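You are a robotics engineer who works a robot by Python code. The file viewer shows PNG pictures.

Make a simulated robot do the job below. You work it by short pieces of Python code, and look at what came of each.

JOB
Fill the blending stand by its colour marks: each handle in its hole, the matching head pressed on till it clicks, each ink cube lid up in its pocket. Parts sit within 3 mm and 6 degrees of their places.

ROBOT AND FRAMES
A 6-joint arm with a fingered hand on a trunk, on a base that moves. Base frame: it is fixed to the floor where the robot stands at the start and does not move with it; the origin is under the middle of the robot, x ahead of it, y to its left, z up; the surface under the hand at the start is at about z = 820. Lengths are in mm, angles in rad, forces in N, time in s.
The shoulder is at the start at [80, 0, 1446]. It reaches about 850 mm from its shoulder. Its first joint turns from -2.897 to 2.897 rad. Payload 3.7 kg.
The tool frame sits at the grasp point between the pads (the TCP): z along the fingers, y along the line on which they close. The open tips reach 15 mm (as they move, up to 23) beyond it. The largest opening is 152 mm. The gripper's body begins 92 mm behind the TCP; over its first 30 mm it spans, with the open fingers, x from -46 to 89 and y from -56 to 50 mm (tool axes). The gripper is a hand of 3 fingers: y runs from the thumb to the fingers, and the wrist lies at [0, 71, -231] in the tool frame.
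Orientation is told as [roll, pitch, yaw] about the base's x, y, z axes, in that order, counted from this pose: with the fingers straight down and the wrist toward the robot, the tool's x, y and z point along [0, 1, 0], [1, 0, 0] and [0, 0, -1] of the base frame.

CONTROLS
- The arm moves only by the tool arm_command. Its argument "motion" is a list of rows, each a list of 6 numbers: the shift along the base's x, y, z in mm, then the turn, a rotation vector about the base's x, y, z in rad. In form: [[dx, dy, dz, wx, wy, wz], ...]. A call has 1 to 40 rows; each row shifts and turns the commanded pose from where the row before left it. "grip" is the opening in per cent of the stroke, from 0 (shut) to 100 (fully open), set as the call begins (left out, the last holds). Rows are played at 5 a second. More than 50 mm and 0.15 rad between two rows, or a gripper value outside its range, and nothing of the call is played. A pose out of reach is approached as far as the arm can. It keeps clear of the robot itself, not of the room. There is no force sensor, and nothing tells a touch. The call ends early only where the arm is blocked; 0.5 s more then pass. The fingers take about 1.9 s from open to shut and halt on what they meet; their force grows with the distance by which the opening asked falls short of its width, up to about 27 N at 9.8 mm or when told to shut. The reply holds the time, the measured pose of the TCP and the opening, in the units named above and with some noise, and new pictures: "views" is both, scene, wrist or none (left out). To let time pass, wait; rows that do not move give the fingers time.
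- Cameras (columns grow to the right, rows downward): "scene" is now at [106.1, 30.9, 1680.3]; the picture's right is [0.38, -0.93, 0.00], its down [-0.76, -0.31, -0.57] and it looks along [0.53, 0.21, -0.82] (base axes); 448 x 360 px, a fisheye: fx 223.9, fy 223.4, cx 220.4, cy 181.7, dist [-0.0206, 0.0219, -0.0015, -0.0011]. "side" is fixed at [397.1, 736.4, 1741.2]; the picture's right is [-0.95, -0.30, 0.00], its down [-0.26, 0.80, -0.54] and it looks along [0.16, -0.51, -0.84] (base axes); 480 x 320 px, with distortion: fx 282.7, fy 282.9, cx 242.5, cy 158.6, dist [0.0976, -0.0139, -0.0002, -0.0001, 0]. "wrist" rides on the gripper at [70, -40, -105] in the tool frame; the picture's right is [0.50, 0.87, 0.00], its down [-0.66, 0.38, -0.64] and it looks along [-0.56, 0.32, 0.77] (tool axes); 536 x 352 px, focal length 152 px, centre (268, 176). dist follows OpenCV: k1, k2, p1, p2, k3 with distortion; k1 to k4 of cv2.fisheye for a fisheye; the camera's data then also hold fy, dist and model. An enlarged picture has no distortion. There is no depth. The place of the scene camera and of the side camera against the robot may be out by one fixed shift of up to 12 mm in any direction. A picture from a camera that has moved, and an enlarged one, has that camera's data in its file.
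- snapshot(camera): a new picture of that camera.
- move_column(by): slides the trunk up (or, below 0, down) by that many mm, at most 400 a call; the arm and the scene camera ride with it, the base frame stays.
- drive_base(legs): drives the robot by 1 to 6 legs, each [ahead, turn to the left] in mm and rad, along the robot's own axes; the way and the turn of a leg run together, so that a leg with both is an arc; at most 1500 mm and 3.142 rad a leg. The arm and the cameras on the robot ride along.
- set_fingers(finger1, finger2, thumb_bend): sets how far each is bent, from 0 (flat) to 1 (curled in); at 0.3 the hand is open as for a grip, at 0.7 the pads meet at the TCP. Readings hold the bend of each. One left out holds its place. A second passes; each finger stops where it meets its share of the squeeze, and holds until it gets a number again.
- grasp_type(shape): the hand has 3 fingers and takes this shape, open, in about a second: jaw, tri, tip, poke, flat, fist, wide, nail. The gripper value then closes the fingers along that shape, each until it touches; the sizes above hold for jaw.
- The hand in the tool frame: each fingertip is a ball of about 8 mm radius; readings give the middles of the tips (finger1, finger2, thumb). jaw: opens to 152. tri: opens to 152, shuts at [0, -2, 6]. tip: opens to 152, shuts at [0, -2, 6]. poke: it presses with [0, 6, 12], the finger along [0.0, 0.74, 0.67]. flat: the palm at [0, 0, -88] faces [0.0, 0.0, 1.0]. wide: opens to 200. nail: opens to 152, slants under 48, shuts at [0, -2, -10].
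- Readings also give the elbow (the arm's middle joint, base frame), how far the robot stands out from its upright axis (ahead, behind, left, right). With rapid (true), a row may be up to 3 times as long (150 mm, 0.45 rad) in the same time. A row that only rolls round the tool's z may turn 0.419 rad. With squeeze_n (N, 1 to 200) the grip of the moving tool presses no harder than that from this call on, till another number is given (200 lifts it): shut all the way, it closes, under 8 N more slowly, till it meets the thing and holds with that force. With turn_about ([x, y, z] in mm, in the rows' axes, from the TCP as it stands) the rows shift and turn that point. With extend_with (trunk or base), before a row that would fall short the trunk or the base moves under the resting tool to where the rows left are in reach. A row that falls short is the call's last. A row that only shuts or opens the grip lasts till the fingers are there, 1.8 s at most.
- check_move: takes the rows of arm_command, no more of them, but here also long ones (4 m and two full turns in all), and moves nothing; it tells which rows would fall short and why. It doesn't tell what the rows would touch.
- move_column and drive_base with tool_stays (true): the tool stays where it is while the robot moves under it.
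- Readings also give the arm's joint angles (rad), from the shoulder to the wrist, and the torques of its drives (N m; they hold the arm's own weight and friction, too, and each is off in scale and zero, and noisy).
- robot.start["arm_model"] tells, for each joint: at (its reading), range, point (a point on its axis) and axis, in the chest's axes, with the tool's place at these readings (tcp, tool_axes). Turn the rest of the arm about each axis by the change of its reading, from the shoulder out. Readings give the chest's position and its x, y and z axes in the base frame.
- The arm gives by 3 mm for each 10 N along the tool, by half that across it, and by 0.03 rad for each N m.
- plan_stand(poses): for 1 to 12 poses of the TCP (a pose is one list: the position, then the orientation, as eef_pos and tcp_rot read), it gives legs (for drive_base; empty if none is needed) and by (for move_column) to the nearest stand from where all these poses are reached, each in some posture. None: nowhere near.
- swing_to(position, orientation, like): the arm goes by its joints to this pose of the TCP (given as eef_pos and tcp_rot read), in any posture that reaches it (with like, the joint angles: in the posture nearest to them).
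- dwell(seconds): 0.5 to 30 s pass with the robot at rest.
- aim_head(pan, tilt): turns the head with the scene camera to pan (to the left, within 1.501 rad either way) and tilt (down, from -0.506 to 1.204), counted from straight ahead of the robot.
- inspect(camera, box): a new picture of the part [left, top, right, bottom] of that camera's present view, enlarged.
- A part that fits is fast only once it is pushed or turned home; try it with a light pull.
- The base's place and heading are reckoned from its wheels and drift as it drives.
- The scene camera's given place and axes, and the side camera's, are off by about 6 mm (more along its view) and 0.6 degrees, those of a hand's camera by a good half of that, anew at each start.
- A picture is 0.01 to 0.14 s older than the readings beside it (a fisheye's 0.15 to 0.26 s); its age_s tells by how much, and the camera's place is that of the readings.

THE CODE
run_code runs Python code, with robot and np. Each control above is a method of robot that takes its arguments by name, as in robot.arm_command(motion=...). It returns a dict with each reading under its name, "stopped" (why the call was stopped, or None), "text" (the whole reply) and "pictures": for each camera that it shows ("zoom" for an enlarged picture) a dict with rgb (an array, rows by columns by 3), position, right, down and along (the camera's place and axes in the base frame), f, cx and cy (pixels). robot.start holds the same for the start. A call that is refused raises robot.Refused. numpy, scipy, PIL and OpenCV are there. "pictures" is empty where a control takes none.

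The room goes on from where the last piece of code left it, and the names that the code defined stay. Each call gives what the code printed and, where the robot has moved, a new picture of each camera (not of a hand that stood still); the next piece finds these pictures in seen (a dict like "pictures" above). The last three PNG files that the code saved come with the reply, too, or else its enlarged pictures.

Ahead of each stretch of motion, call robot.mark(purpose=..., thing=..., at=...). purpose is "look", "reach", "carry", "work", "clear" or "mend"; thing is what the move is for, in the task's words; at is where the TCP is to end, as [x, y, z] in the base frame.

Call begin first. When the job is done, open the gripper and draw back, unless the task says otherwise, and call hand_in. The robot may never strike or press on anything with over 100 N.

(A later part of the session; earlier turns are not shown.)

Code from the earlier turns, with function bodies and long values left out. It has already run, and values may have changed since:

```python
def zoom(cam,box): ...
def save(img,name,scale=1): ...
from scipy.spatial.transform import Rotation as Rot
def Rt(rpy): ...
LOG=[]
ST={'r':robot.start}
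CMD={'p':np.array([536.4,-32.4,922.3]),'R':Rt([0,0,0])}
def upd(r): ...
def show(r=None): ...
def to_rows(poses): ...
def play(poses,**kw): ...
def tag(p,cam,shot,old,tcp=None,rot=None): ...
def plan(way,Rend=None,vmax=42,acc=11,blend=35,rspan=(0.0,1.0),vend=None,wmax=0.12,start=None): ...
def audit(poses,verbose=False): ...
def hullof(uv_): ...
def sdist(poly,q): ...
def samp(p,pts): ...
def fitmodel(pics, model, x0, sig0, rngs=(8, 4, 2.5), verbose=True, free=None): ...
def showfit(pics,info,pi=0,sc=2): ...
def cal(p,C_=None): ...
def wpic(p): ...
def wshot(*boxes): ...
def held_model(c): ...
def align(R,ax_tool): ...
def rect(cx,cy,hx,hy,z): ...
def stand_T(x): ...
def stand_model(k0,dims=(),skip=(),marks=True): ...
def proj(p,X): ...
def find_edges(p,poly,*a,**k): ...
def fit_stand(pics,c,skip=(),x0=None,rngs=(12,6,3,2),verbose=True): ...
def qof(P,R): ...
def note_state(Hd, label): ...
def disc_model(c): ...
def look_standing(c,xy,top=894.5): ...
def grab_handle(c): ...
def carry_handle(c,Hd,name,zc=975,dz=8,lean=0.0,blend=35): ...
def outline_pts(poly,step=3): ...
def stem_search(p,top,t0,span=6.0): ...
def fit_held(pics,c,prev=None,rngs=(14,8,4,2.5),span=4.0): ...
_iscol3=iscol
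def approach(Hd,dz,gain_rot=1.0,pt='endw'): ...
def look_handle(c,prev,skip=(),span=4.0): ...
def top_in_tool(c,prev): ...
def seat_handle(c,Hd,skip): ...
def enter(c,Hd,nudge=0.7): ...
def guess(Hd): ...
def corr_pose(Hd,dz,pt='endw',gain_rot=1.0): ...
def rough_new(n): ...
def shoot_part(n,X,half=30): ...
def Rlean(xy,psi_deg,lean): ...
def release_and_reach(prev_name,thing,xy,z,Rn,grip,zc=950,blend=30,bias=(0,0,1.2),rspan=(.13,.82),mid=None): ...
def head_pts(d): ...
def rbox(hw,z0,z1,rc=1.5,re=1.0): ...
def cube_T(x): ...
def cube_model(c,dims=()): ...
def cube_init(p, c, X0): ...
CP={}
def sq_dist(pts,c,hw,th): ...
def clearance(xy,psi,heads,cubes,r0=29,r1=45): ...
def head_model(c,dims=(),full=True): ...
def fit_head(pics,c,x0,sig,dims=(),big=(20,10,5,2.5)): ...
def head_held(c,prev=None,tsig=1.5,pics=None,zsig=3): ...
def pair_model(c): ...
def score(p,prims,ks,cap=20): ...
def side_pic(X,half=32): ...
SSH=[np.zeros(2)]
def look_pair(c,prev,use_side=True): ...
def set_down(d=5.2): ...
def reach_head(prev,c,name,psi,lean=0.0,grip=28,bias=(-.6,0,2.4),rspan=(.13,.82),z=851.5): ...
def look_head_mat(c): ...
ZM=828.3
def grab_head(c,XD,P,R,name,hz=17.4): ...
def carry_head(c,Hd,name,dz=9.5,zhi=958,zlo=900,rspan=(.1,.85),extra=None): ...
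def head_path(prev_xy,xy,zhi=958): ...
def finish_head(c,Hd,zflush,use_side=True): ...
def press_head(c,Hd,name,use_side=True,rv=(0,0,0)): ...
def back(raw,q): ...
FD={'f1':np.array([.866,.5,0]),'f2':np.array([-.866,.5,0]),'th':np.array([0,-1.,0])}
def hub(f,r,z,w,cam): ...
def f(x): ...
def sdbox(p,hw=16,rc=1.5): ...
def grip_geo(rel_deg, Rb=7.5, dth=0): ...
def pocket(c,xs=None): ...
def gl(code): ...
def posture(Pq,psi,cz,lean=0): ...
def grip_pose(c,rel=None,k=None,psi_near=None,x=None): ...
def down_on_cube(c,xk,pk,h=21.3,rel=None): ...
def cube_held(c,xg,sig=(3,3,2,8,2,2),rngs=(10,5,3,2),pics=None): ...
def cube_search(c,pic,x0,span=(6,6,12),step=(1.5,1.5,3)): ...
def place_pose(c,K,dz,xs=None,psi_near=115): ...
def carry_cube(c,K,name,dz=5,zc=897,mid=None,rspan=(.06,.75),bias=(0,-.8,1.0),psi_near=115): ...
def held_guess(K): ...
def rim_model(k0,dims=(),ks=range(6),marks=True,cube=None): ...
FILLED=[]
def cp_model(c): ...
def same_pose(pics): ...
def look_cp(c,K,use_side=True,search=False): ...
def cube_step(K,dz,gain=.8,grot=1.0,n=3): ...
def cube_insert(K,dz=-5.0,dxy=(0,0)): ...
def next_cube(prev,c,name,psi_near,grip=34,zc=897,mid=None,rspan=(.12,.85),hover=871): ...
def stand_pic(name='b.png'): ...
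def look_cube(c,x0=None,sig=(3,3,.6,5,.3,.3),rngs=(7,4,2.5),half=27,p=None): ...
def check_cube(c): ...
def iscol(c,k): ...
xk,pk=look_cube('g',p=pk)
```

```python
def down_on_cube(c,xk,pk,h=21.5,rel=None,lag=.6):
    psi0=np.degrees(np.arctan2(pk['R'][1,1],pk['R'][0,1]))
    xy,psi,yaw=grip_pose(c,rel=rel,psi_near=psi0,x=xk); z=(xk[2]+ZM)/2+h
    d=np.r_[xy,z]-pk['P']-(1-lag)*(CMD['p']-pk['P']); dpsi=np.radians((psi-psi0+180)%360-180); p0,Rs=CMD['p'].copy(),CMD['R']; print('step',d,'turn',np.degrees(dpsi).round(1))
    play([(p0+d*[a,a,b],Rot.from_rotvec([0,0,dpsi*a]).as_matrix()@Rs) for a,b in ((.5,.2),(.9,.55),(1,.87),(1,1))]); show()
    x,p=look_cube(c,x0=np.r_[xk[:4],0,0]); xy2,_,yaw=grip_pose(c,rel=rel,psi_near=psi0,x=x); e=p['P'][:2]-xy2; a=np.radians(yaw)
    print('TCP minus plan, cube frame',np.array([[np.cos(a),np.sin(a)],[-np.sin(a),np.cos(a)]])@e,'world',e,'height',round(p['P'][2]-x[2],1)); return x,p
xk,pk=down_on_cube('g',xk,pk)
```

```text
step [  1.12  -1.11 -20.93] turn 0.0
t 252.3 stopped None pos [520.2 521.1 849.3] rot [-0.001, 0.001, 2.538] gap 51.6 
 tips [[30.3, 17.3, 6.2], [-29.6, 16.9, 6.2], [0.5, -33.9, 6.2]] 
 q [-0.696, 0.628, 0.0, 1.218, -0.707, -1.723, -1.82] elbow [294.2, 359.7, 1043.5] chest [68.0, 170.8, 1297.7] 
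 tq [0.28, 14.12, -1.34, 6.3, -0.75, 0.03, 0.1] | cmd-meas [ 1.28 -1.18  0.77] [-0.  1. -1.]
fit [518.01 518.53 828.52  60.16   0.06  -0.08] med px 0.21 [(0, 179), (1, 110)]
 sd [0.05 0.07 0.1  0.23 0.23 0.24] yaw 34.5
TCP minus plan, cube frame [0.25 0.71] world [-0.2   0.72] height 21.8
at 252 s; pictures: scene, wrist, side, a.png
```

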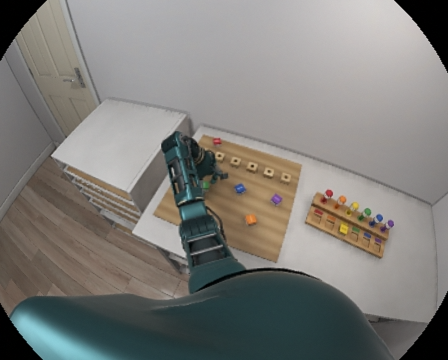

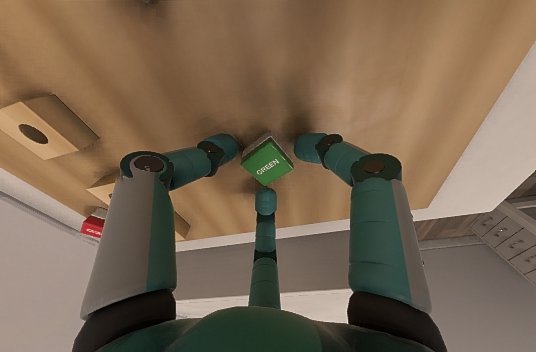

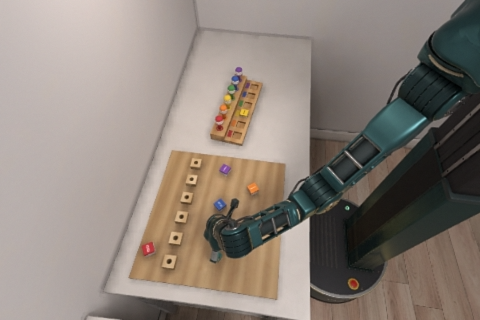

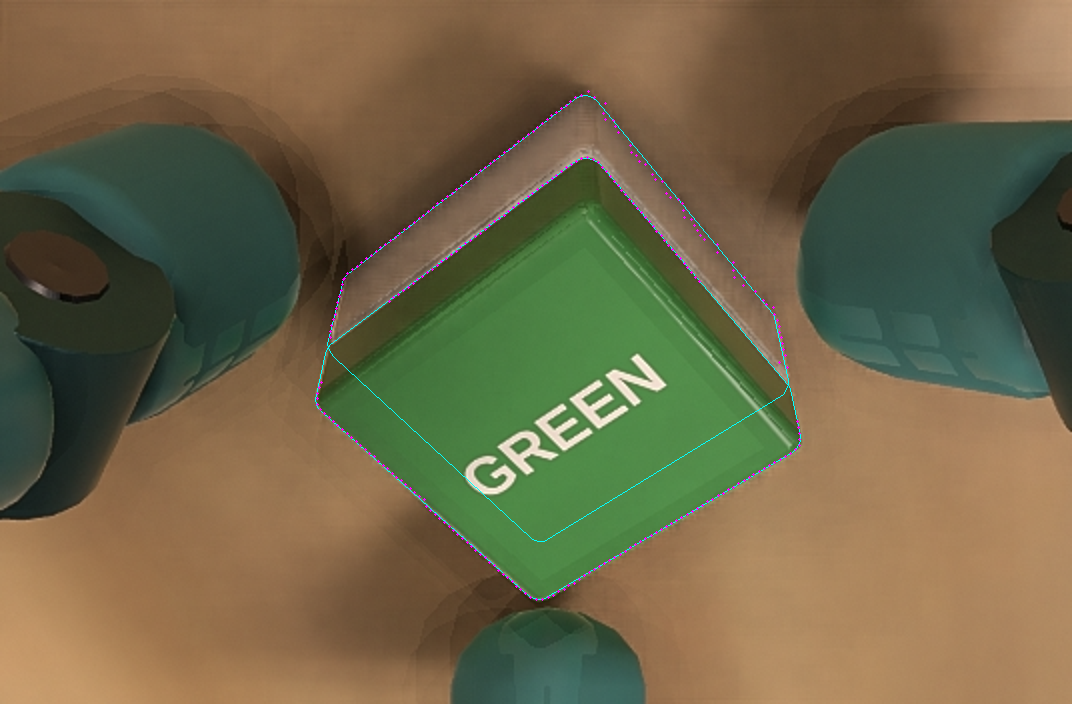

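```python
def close_cube(c,xk,grip=20.5):
    play([(CMD['p'],CMD['R'])],grip=grip,squeeze_n=12); show()
    pics=wshot([226,118,310,202]); samp(pics[0],np.zeros((1,2))); xg=cube_search(c,pics[0],np.r_[xk[:2],xk[2]+1,xk[3],0,0],(4.5,4.5,9))
    K=cube_held(c,xg,sig=(3,3,2,8,4,4),rngs=(6,4,3,2),pics=pics)
    M_=K['Rc'].T; y_=M_@[0,1,0]; print(' rel',np.degrees(np.arctan2(y_[1],y_[0])).round(1),'TCP in cube frame',-M_@K['base']); return K
KK=close_cube('g',xk)
```

```text
t 253.6 stopped None pos [520.1 521.  849.4] rot [-0.001, 0.001, 2.54] gap 36.6 
 tips [[20.8, 12.3, 5.9], [-22.9, 11.9, 5.6], [-0.4, -26.2, 5.0]] 
 q [-0.696, 0.628, 0.0, 1.22, -0.707, -1.723, -1.82] elbow [294.2, 359.7, 1043.5] chest [68.0, 170.8, 1297.7] 
 tq [0.52, 14.6, -1.41, 5.91, -0.71, 0.01, 0.04] | cmd-meas [ 1.38 -1.08  0.67] [-0.  1. -3.]
fit [519.05 518.79 830.01  59.01  -1.06   0.39] med px 0.17 [(0, 128), (1, 63)]
 base in tool [ 2.64 -1.53 20.38] yaw 33.8 tilt % [-1.06  0.39] sd [0.06 0.09 0.15 0.34 0.38 0.43]
 rel 111.7 TCP in cube frame [ 1.67  2.27 20.42]
at 254 s; pictures: scene, wrist, side, a.png
```

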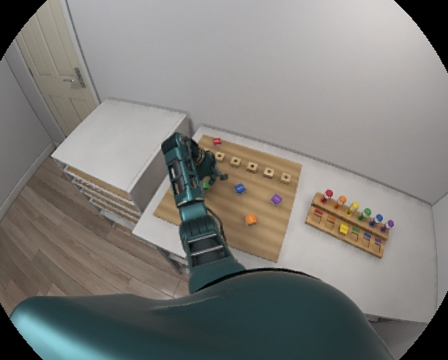

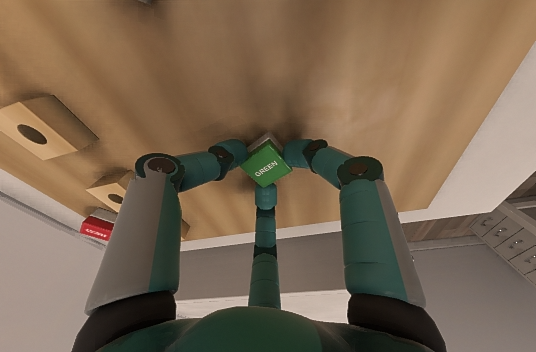

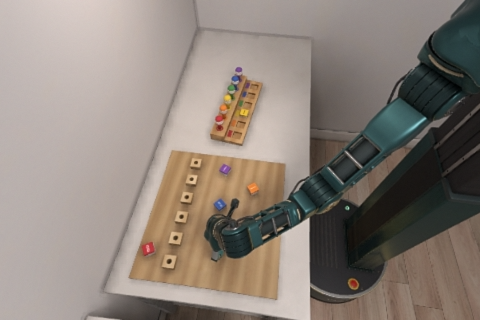

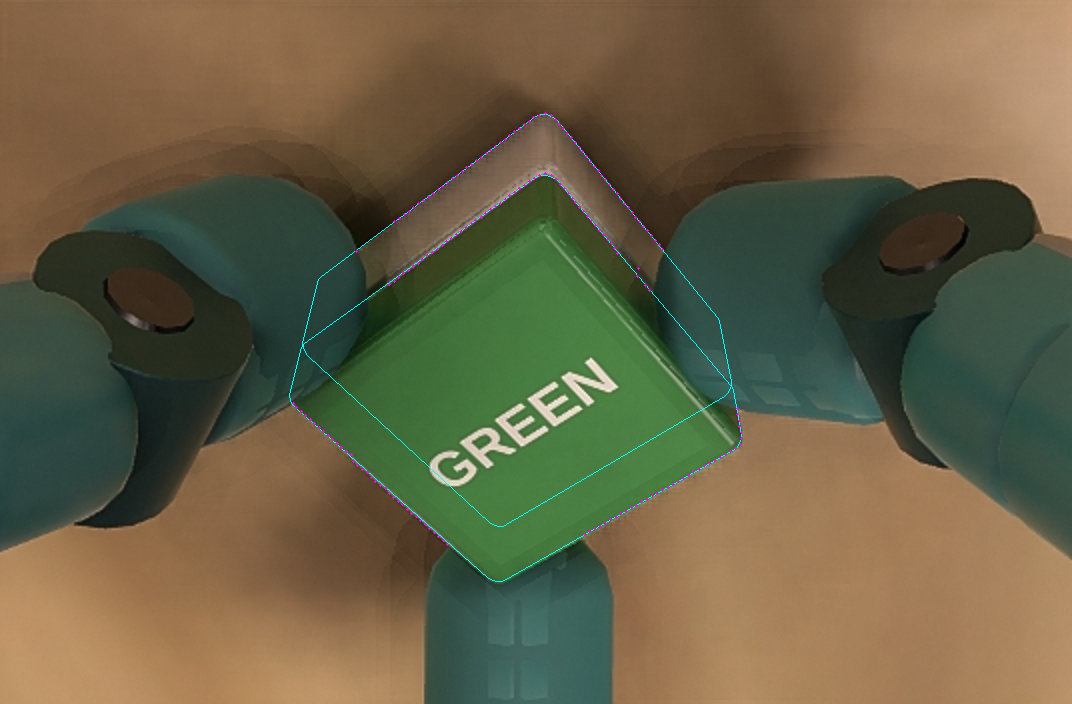

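```python
if carry_cube('g',KK,'green ink cube',dz=4.5,bias=(1.0,-.8,.5)): KK=look_cp('g',KK)
```

```text
to [630.39 -66.78 864.92] psi 114.3 tool z [ 0.01  0.01 -1.  ]
rows 21 ik err 0.0 elbow min 1.24 q6 min -1.88 q7 -2.45 elbow z 999
rows 21 ik err 0.0 elbow min 1.24 q6 min -1.88 q7 -2.45 elbow z 999
t 258.3 stopped None pos [629.9 -65.8 865.3] rot [-0.016, 0.002, 1.998] gap 35.2 
 tips [[15.2, 8.8, 2.9], [-21.5, 11.6, 4.9], [-0.4, -26.2, 5.0]] 
 q [0.572, 0.63, 0.0, 1.276, -0.456, -1.368, -2.416] elbow [358.0, 98.7, 1043.2] chest [68.1, 170.5, 1297.7] 
 tq [0.41, 14.43, -1.42, 6.84, -0.57, 0.27, 0.05] | cmd-meas [ 0.49 -0.98 -0.38] [ 2.  5. -3.]
fit [625.25 -68.13 848.58   3.01  -1.52   2.02] med px 0.81 [(0, 29), (1, 53)]
 base in tool [ 5.95  0.16 16.79] yaw 1.7 tilt % [-1.52  2.02] sd [0.24 0.24 0.32 1.4  1.6  2.42]
 stand [699.06 -65.94 860.09   4.27   0.14  -0.19] med 0.16 n 171
 wrist only off [-3.21  0.8   8.72] | joint off [-3.42 -0.36  9.82] dyaw -1.81 tilt [-6.34  8.17] stand [698.58 -65.89 860.69   4.51   0.37  -0.8 ] side shift [ 0.09 -2.43] med 0.31
at 258 s; pictures: scene, wrist, side, a.png, b.png, c.png
```

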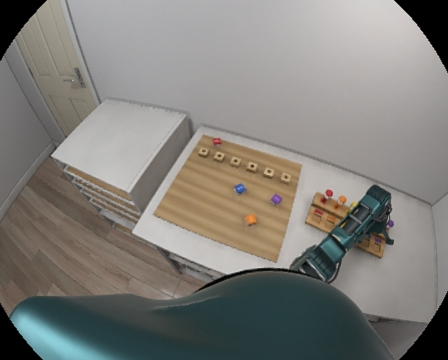

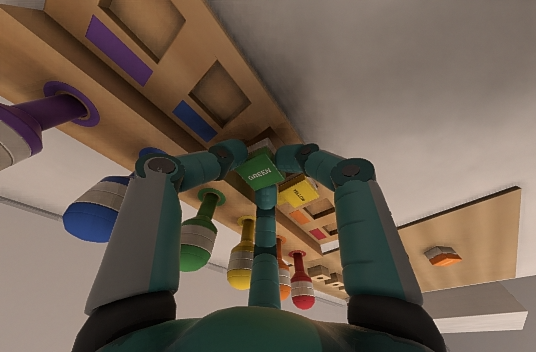

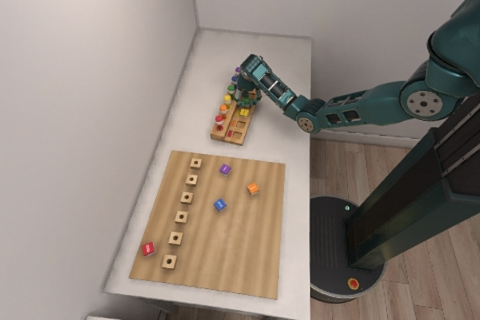

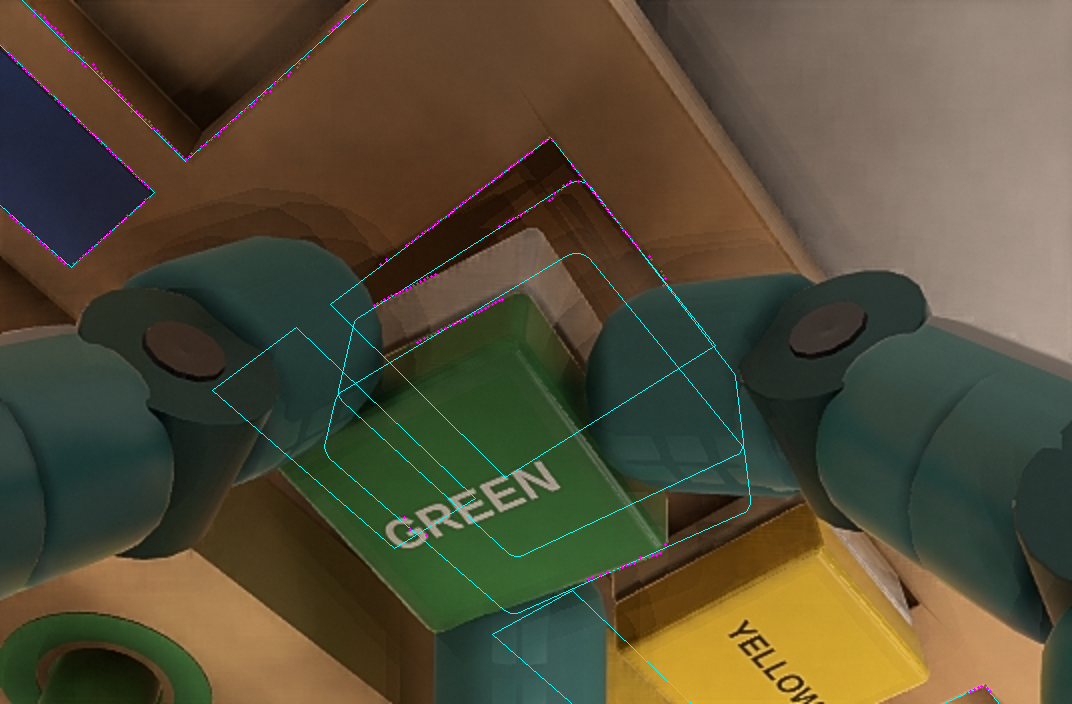

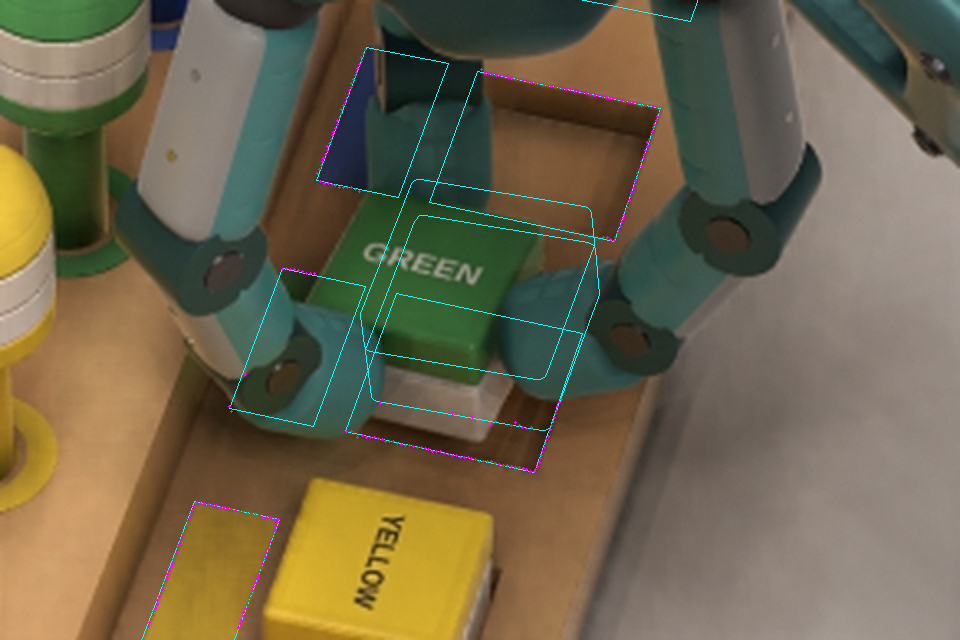

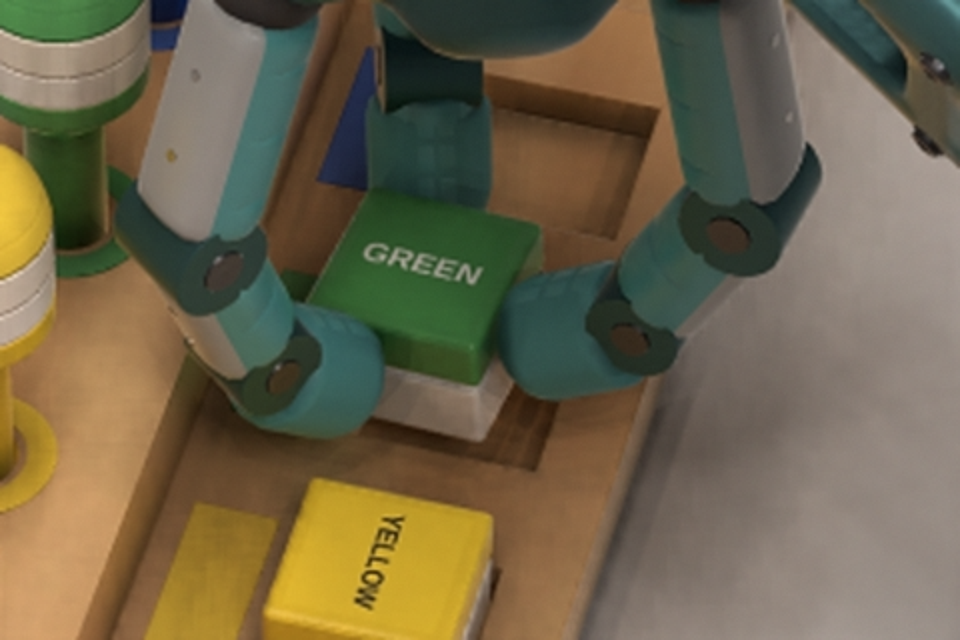

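```python
def refit_held(c,K,pics=None):
    pics=pics or wshot([222,108,314,200]); samp(pics[0],np.zeros((1,2))); P_,R_=pics[0]['P'],pics[0]['R']; best=None
    x0=held_guess(K); f1=R_@FD['f1']; ax=np.cross(f1,[0,0,1.])
    for t in (0,5,10,15):
        xg=cube_search(c,pics[0],x0+np.r_[-f1[:2]*3,1,0,ax[:2]*t],(4.5,4.5,12))
        x,info=fitmodel(pics,cube_model(c),xg,(3,3,2,8,4,4),rngs=(6,4,3,2),verbose=False)
        good=sum((np.abs(sdist(hullof(proj(pics[0],info['prim'][k][0])),e))<.6).sum() for pi,k,e in info['E'])
        if best is None or good>best[0]: best=(good,x)
    K=cube_held(c,best[1],sig=(3,3,2,8,4,4),rngs=(3,2),pics=pics)
    M_=K['Rc'].T; y_=M_@[0,1,0]; print(' rel',(np.degrees(np.arctan2(y_[1],y_[0]))).round(1),'TCP in cube frame',-M_@K['base'],'tips',[(M_@(np.array(t)-K['base'])).round(1).tolist() for t in ST['r']['fingertips']]); return K
K0={'base':np.array([2.64,-1.53,20.38]),'Rc':Rt([0,0,np.radians(111.7)]).T}
KK=refit_held('g',K0); KK=look_cp('g',KK)
```

```text
fit [633.88 -67.79 846.88  -7.69   0.56   9.86] med px 0.18 [(0, 93), (1, 47)]
 base in tool [-2.02 -3.09 18.63] yaw -4.4 tilt % [0.56 9.86] sd [0.12 0.11 0.16 0.53 0.69 1.01]
 rel 118.7 TCP in cube frame [-5.35  1.57 18.15] tips [[-22.5, 2.0, 13.3], [8.4, 22.1, 15.0], [8.1, -21.2, 14.5]]
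fit [633.86 -67.82 846.94  -7.67   0.38   9.59] med px 0.21 [(0, 93), (1, 51)]
 base in tool [-1.99 -3.11 18.57] yaw -4.4 tilt % [0.38 9.59] sd [0.12 0.1  0.15 0.56 0.63 0.93]
 stand [699.06 -65.94 860.09   4.27   0.14  -0.19] med 0.16 n 170
 wrist only off [5.4  1.11 7.08] | joint off [6.18 1.46 6.21] dyaw -7.36 tilt [0.07 8.25] stand [698.55 -65.93 860.82   4.52   0.45  -0.72] side shift [ 0.11 -2.66] med 0.33
at 258 s; pictures: a.png, b.png, c.png
```

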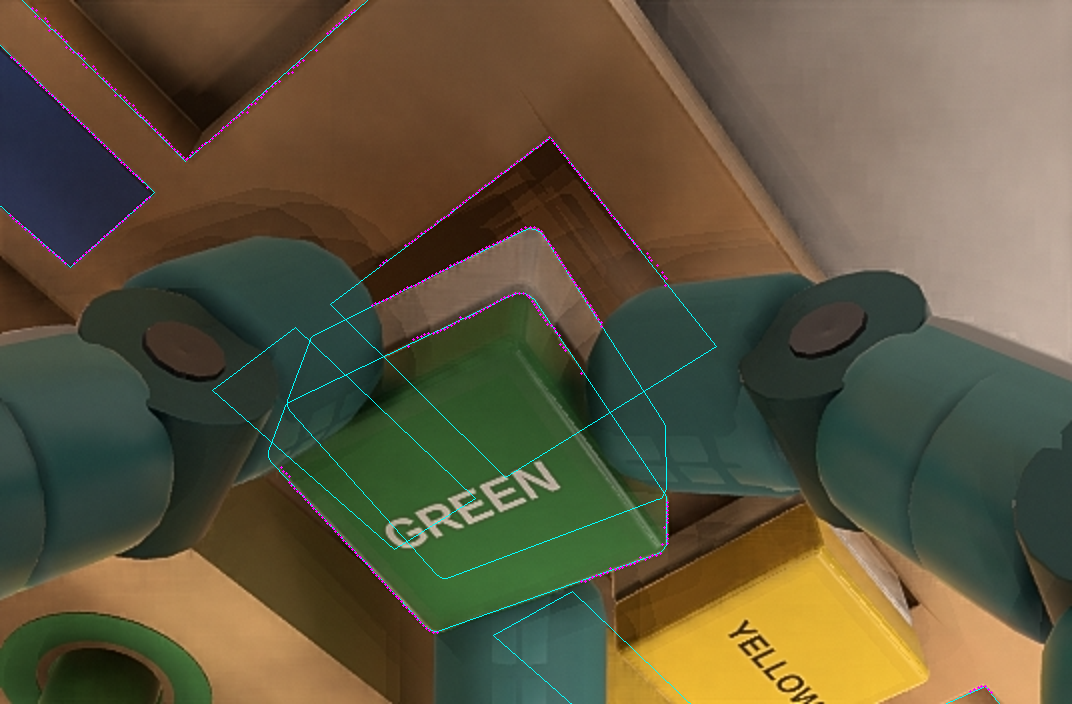

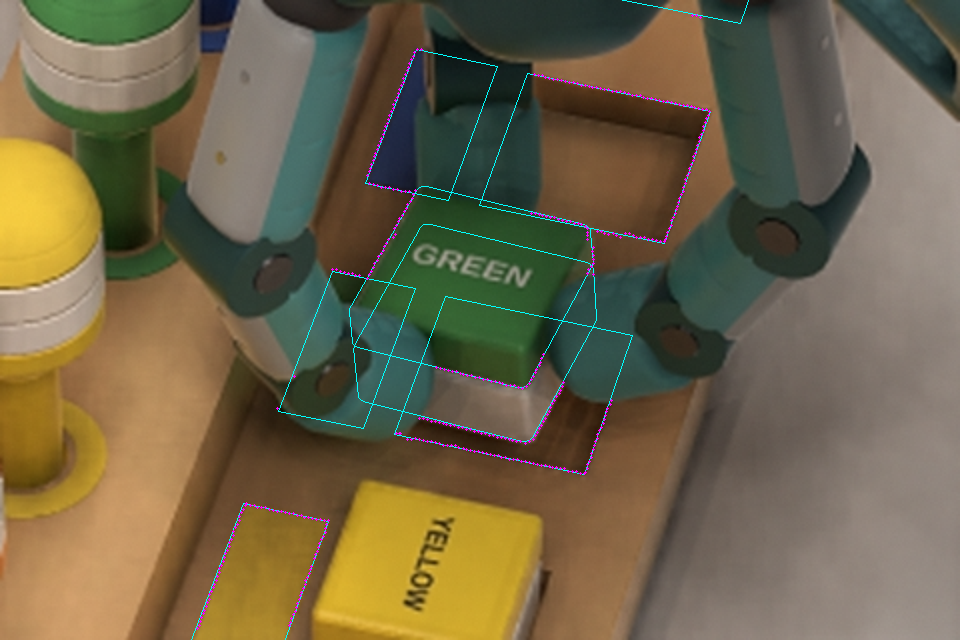

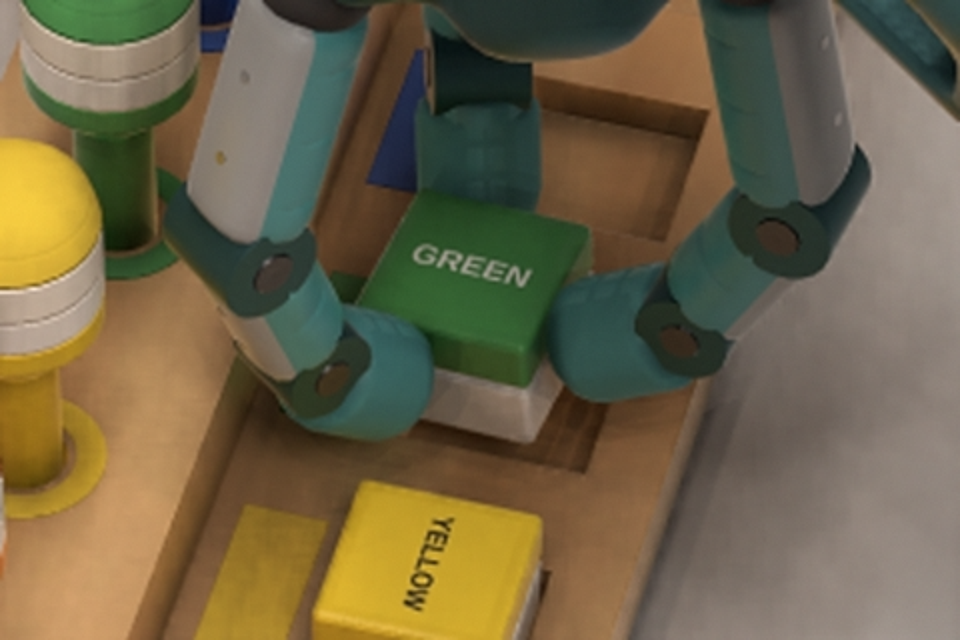

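```python
for L in LOG[::1]:
    pass
tab={}
for L in LOG:
    if 'bend' in L and L['finger_gap']>40: tab[round(L['finger_gap'])]=(L['bend'],np.linalg.norm(np.array(L['fingertips'])[:,:2],axis=1).round(1).tolist())
print(tab, ST['r']['bend'])
cube_step(KK,2.6,gain=.95); SSH[0]=np.array([.3,-2.]); KK=look_cp('g',KK)
```

```text
{152: ([0.3, 0.3, 0.3], [83.8, 84.8, 83.2]), 52: ([0.56, 0.56, 0.57], [34.9, 34.1, 33.9]), 47: ([0.57, 0.57, 0.57], [32.1, 31.8, 32.5]), 46: ([0.57, 0.57, 0.58], [32.8, 31.8, 32.1]), 44: ([0.59, 0.58, 0.59], [30.7, 29.9, 30.6]), 45: ([0.58, 0.58, 0.58], [32.1, 30.1, 30.1]), 43: ([0.59, 0.59, 0.59], [30.2, 29.9, 29.1]), 42: ([0.59, 0.59, 0.59], [29.5, 29.7, 29.2]), 41: ([0.59, 0.6, 0.59], [28.7, 28.6, 27.8])} [0.67, 0.62, 0.6]
t 259.4 stopped None pos [622.9 -66.7 861.1] rot [-0.089, 0.035, 2.119] gap 35.5 
 tips [[15.2, 8.8, 2.9], [-21.5, 11.6, 4.9], [-0.4, -26.2, 5.0]] 
 q [0.618, 0.538, 0.0, 1.415, -0.328, -1.288, -2.546] elbow [332.0, 97.4, 1026.3] chest [68.2, 170.7, 1297.7] 
 tq [0.65, 14.38, -1.42, 6.5, -0.37, 0.33, 0.03] | cmd-meas [-0.12 -2.15 -0.17] [1. 3. 3.]
fit [628.31 -68.29 842.27   5.19  -0.08   2.1 ] med px 0.24 [(0, 66), (1, 50)]
 base in tool [-2.23 -2.94 19.28] yaw 3.0 tilt % [-0.08  2.1 ] sd [0.18 0.18 0.33 0.57 0.65 0.84]
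 stand [698.56 -65.71 860.07   4.13   0.24  -0.21] med 0.11 n 200
 wrist only off [0.35 0.29 2.46] | joint off [0.85 0.53 1.97] dyaw 0.23 tilt [0.15 1.47] stand [698.2  -65.67 860.44   4.39   0.51  -0.47] side shift [ 0.34 -2.12] med 0.28
at 259 s; pictures: scene, wrist, side, a.png, b.png, c.png
```

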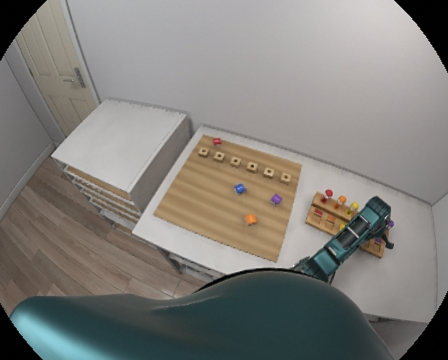

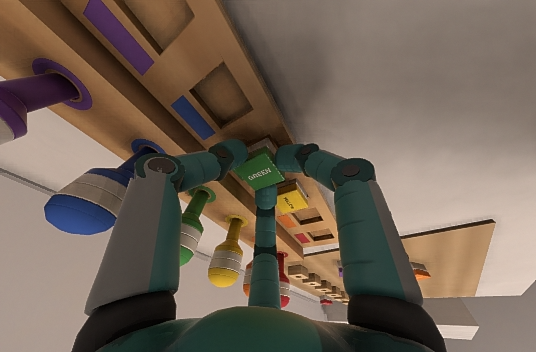

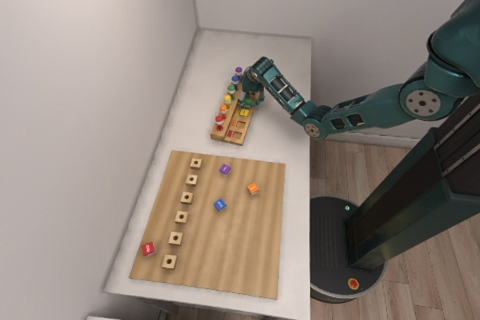

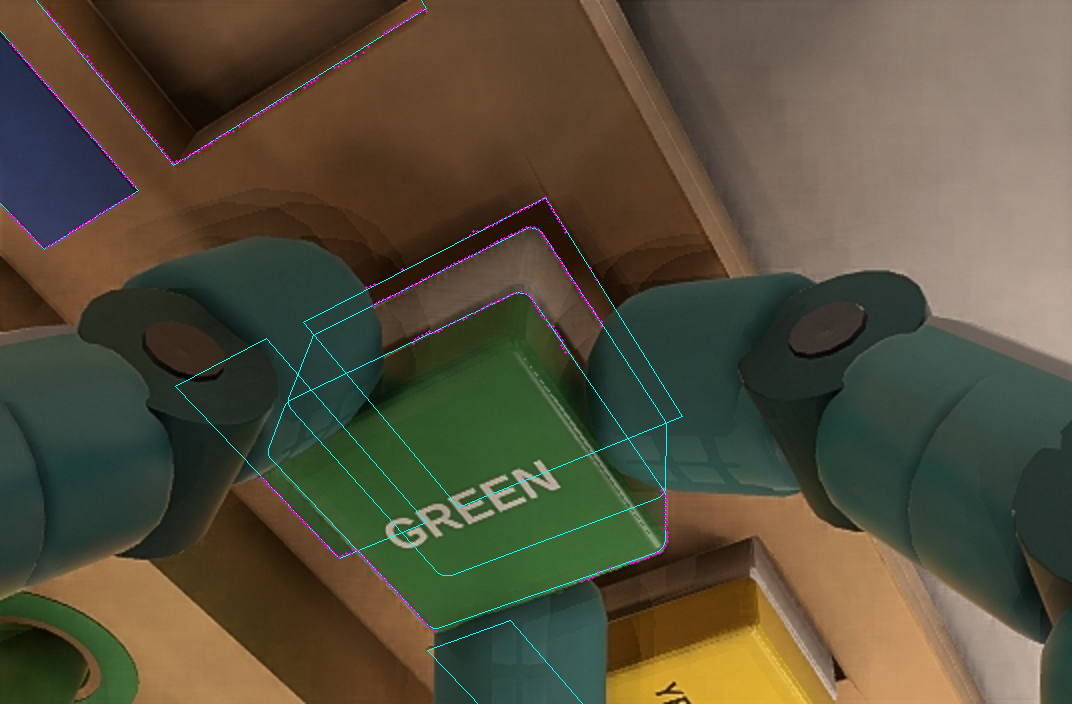

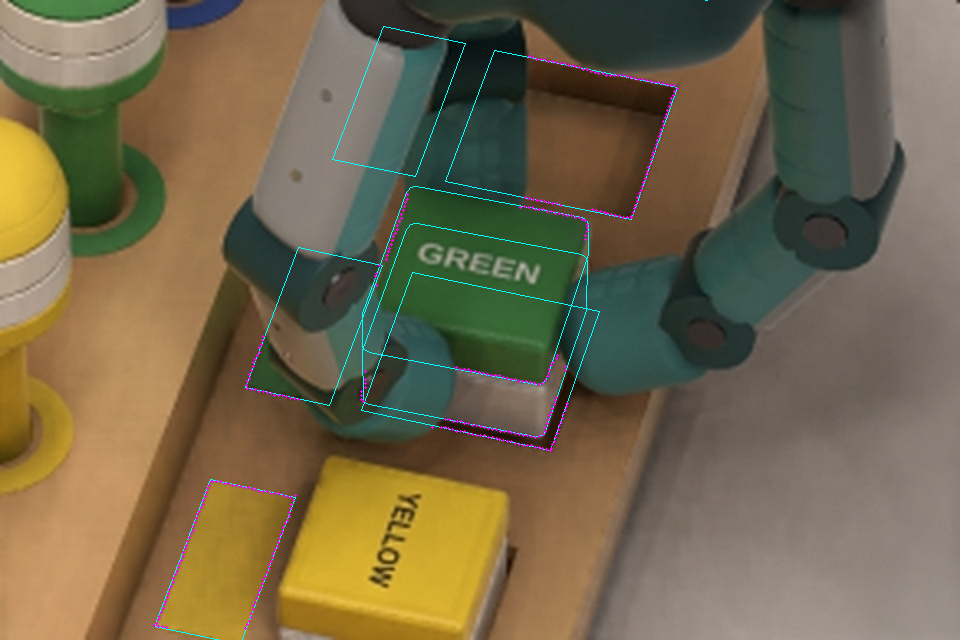

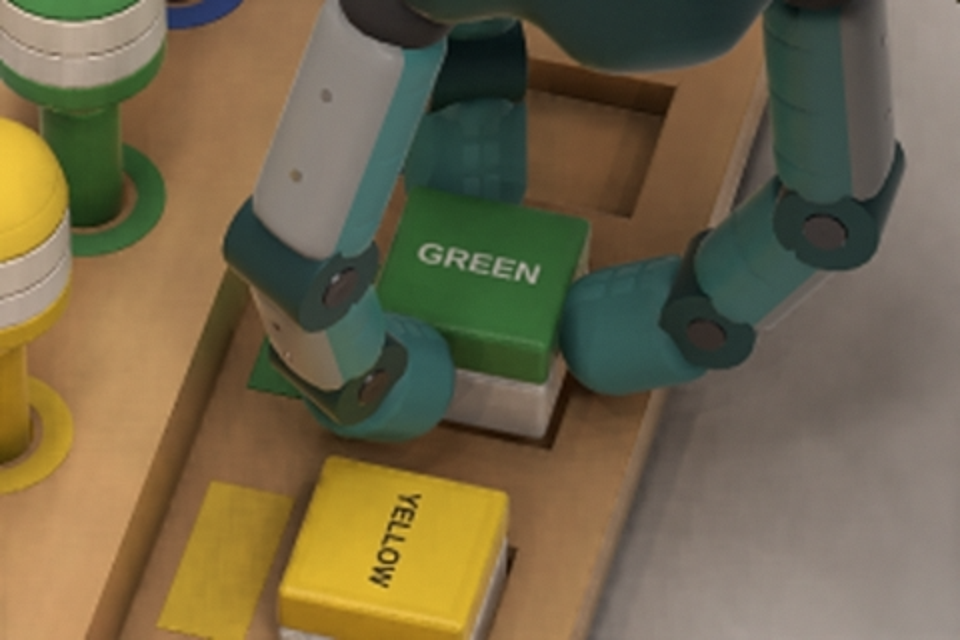

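```python
def cube_in(K,dz=-3.8,gain=.9):
    p0=CMD['p'].copy(); d=-K['off'][:2]*gain; z=K['off'][2]
    play([(p0+[*d,-.25*z],CMD['R']),(p0+[*d,-.7*z],CMD['R']),(p0+[*d,-z+dz*.45],CMD['R']),(p0+[*d,-z+dz],CMD['R'])]); show()
cube_in(KK); KK=look_cp('g',KK)
```

```text
t 260.7 stopped None pos [621.1 -67.8 853.7] rot [-0.089, 0.034, 2.119] gap 35.5 
 tips [[15.2, 8.8, 2.9], [-21.5, 11.6, 4.9], [-0.4, -26.2, 5.0]] 
 q [0.62, 0.532, 0.0, 1.401, -0.33, -1.272, -2.541] elbow [333.9, 100.0, 1023.0] chest [68.0, 170.5, 1297.7] 
 tq [0.53, 13.69, -1.37, 6.38, -0.43, 0.44, 0.11] | cmd-meas [ 0.91 -1.52  1.47] [0. 2. 3.]
fit [626.87 -67.82 834.42   5.8    2.85   2.02] med px 0.23 [(0, 67), (1, 32)]
 base in tool [-3.11 -2.16 20.11] yaw 3.3 tilt % [2.85 2.02] sd [0.18 0.16 0.19 0.51 0.61 0.87]
 stand [698.11 -66.2  859.09   4.1    0.08  -0.19] med 0.12 n 190
 wrist only off [-0.64  1.26 -4.43] | joint off [-0.9   0.96 -3.89] dyaw 0.76 tilt [2.69 2.59] stand [697.99 -66.14 859.2    4.23   0.32  -0.68] side shift [ 0.6  -1.36] med 0.33
at 261 s; pictures: scene, wrist, side, a.png, b.png, c.png
```

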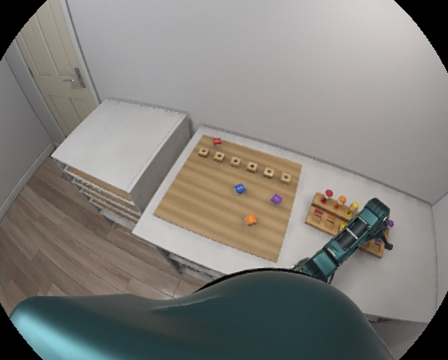

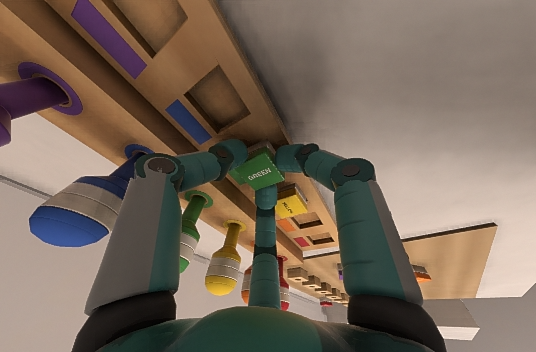

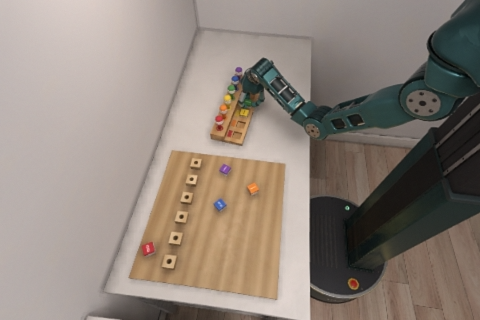

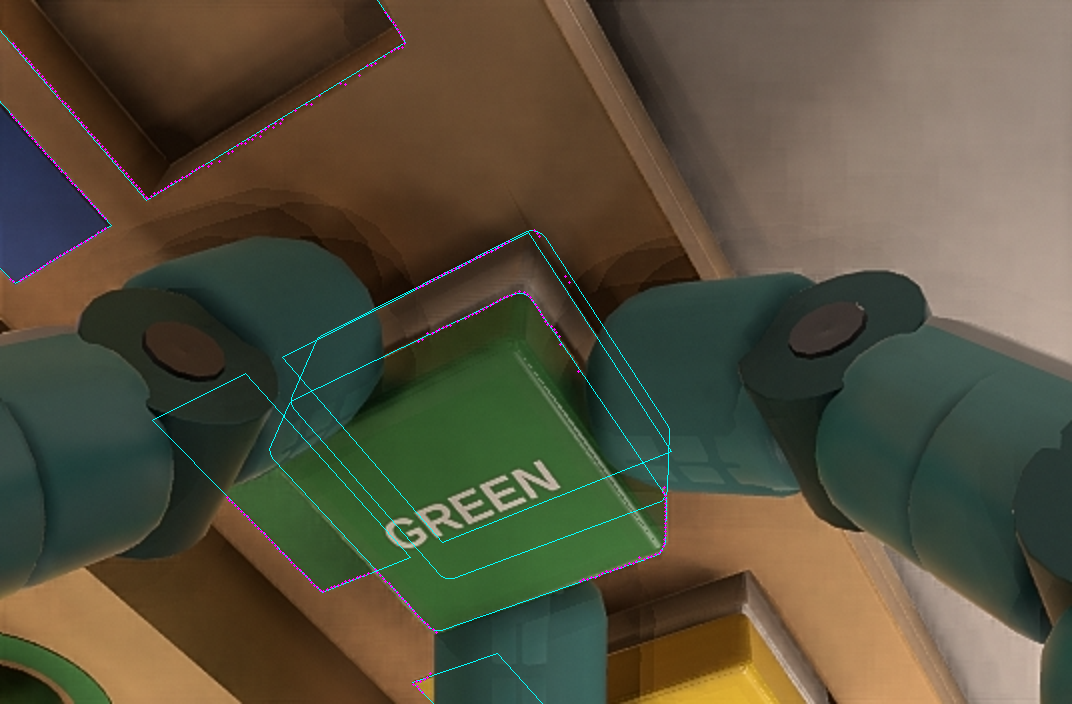

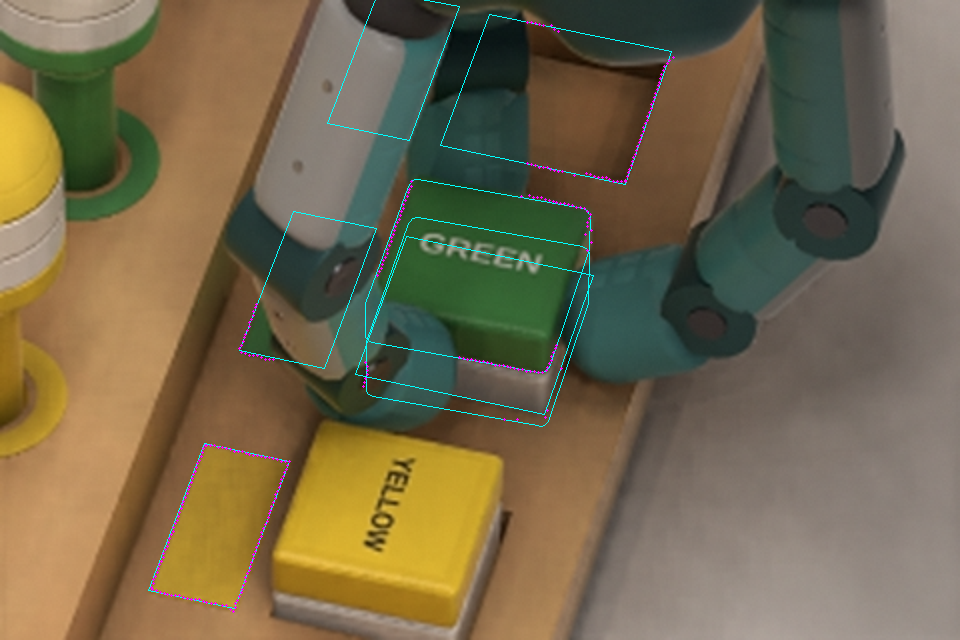

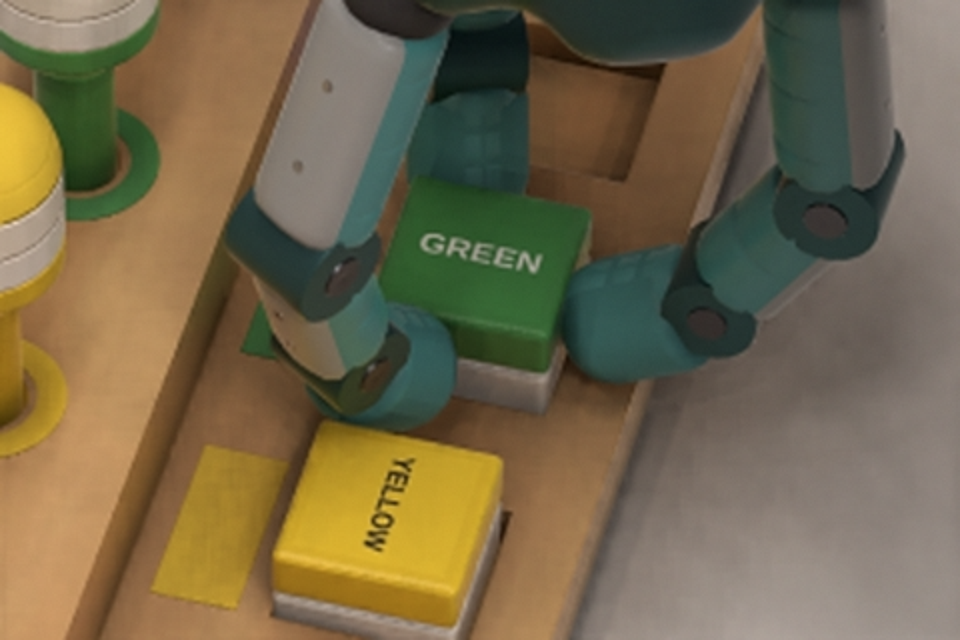

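```python
def bend_for(r): return round(.7-(r-8.2)/190,3)
def let_go(name,r1,r2,rt):
    robot.mark(purpose='clear',thing=name,at=[round(CMD['p'][0]),round(CMD['p'][1]),897])
    r=upd(robot.set_fingers(finger1=bend_for(r1),finger2=bend_for(r2),thumb_bend=bend_for(rt))); show(); print(r['bend'],np.linalg.norm(np.array(r['fingertips'])[:,:2],axis=1))
let_go('green ink cube',28,27.8,32); check_cube('g'); save(wshot([222,108,314,200])[0],'a.png',2)
```

```text
t 262.0 stopped None pos [621.1 -67.7 853.7] rot [-0.089, 0.034, 2.119] gap 39.1 
 tips [[25.1, 14.6, 6.1], [-25.7, 14.8, 6.3], [0.4, -32.8, 6.2]] 
 q [0.62, 0.532, 0.0, 1.403, -0.33, -1.272, -2.541] elbow [333.9, 100.0, 1023.0] chest [68.0, 170.6, 1297.7] 
 tq [0.56, 13.89, -1.5, 6.5, -0.42, 0.4, 0.08] | cmd-meas [ 0.91 -1.62  1.47] [0. 2. 3.]
[0.59, 0.59, 0.57] [29.04 29.66 32.8 ]
at 262 s; pictures: scene, wrist, side, b.png, a.png
```

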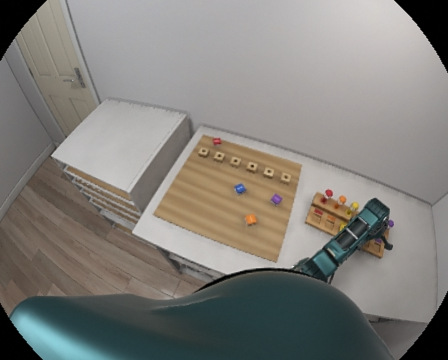

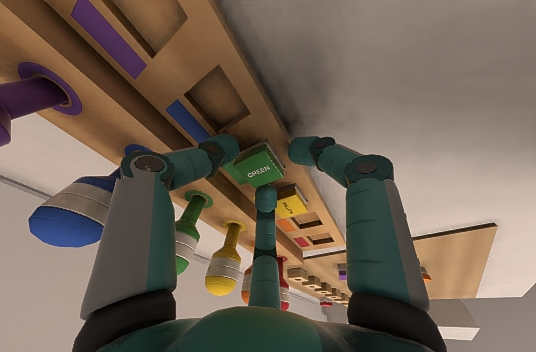

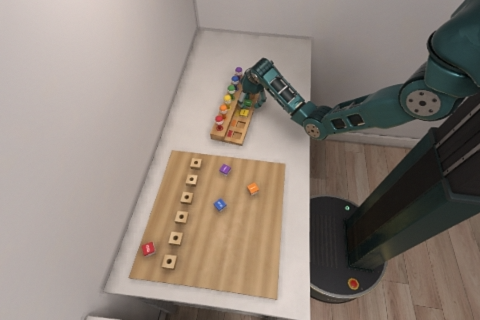

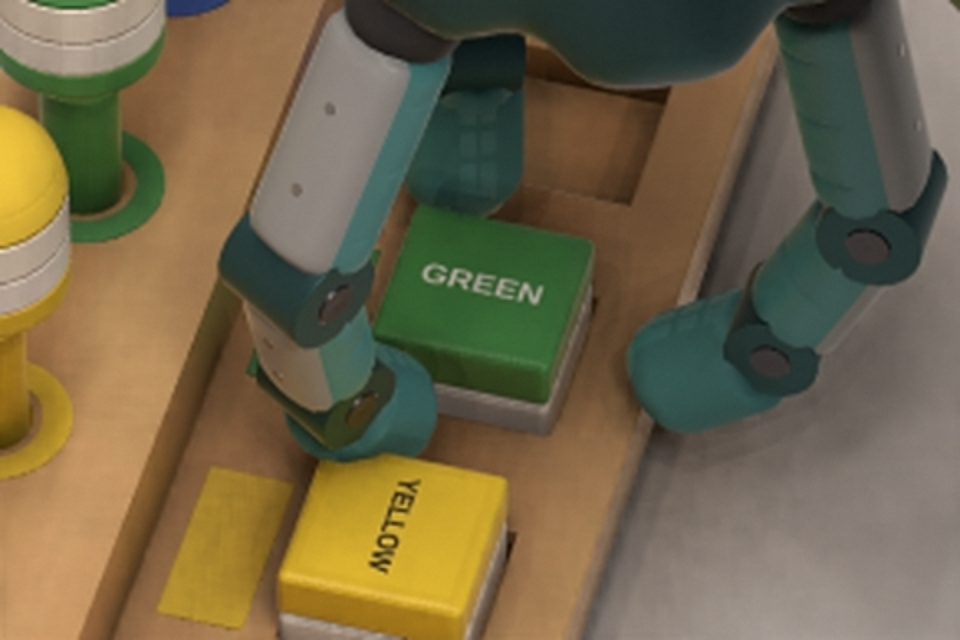

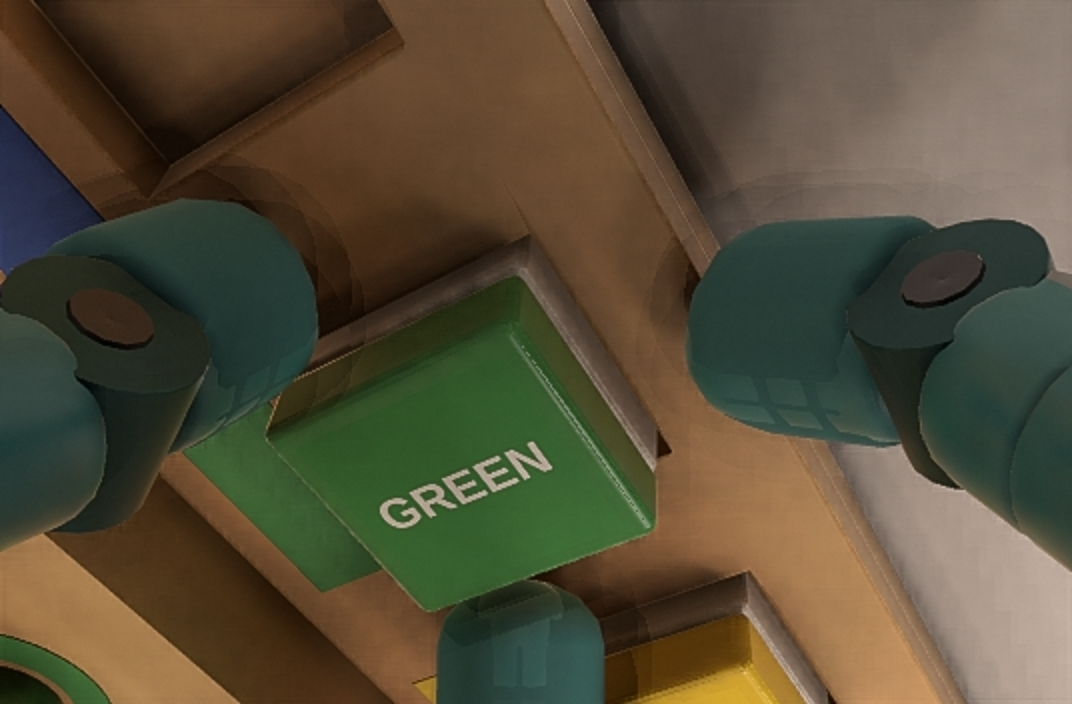

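```python
def bend_for(r): return round(.7-(r-9.4)/190,3)
REL=120
def grip_pose(c,rel=None,k=None,psi_near=None,x=None):
    rel=REL if rel is None else rel; x=CP[c] if x is None else x
    yaw=np.degrees(x[3]/100); k=round((psi_near-yaw-rel)/90); yaw+=90*k
    a=np.radians(yaw); return x[:2]+np.array([np.cos(a),np.sin(a)])*1.5,yaw+rel,yaw
def next_cube(c,name,psi_near,zc=897,mid=None,rspan=(.12,.85),hover=871):
    xy,psi,_=grip_pose(c,psi_near=psi_near); tgt=np.r_[xy,hover]; P0=CMD['p']; print('to',tgt,round(psi,1))
    way=[[P0[0],P0[1],zc]]+(mid or [])+[[xy[0],xy[1],zc+3],tgt]
    ps=plan(way,Rt([0,0,np.radians(psi)]),blend=[20]+[80]*len(mid or [])+[35],vend=6,acc=10,rspan=rspan)
    if not audit(ps): return None
    t=robot.check_move(motion=to_rows(ps))['text'].split('\n')[0]
    if 'every row is in reach' not in t: print('NOT PLAYED:',t); return None
    robot.mark(purpose='reach',thing=name,at=[round(xy[0]),round(xy[1]),850])
    r=play(ps); show(); return r
FILLED.append('g')
if next_cube('b','blue ink cube',178,rspan=(.15,.9)):
    xk,pk=look_cube('b'); stand_pic()
```

```text
to [580.   401.77 871.  ] 177.8
rows 21 ik err 0.0 elbow min 1.41 q6 min -1.58 q7 -2.8 elbow z 991
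t 266.8 stopped None pos [578.9 404.2 872.3] rot [0.0, 0.004, 3.101] gap 39.0 
 tips [[25.1, 14.6, 6.1], [-25.7, 14.8, 6.3], [0.4, -32.8, 6.2]] 
 q [-0.372, 0.442, 0.0, 1.641, -0.37, -1.477, -2.632] elbow [298.1, 278.3, 1003.1] chest [68.0, 170.8, 1297.7] 
 tq [0.88, 12.16, -1.38, 6.51, -0.41, 0.37, 0.02] | cmd-meas [ 1.1  -2.43 -1.3 ] [0. 4. 2.]
fit [579.74 401.65 829.39 100.54   0.1   -0.12] med px 0.13 [(0, 77), (1, 71)]
 sd [0.07 0.09 0.19 0.34 0.29 0.3 ] yaw 57.6
at 267 s; pictures: scene, wrist, side, a.png, b.png
```

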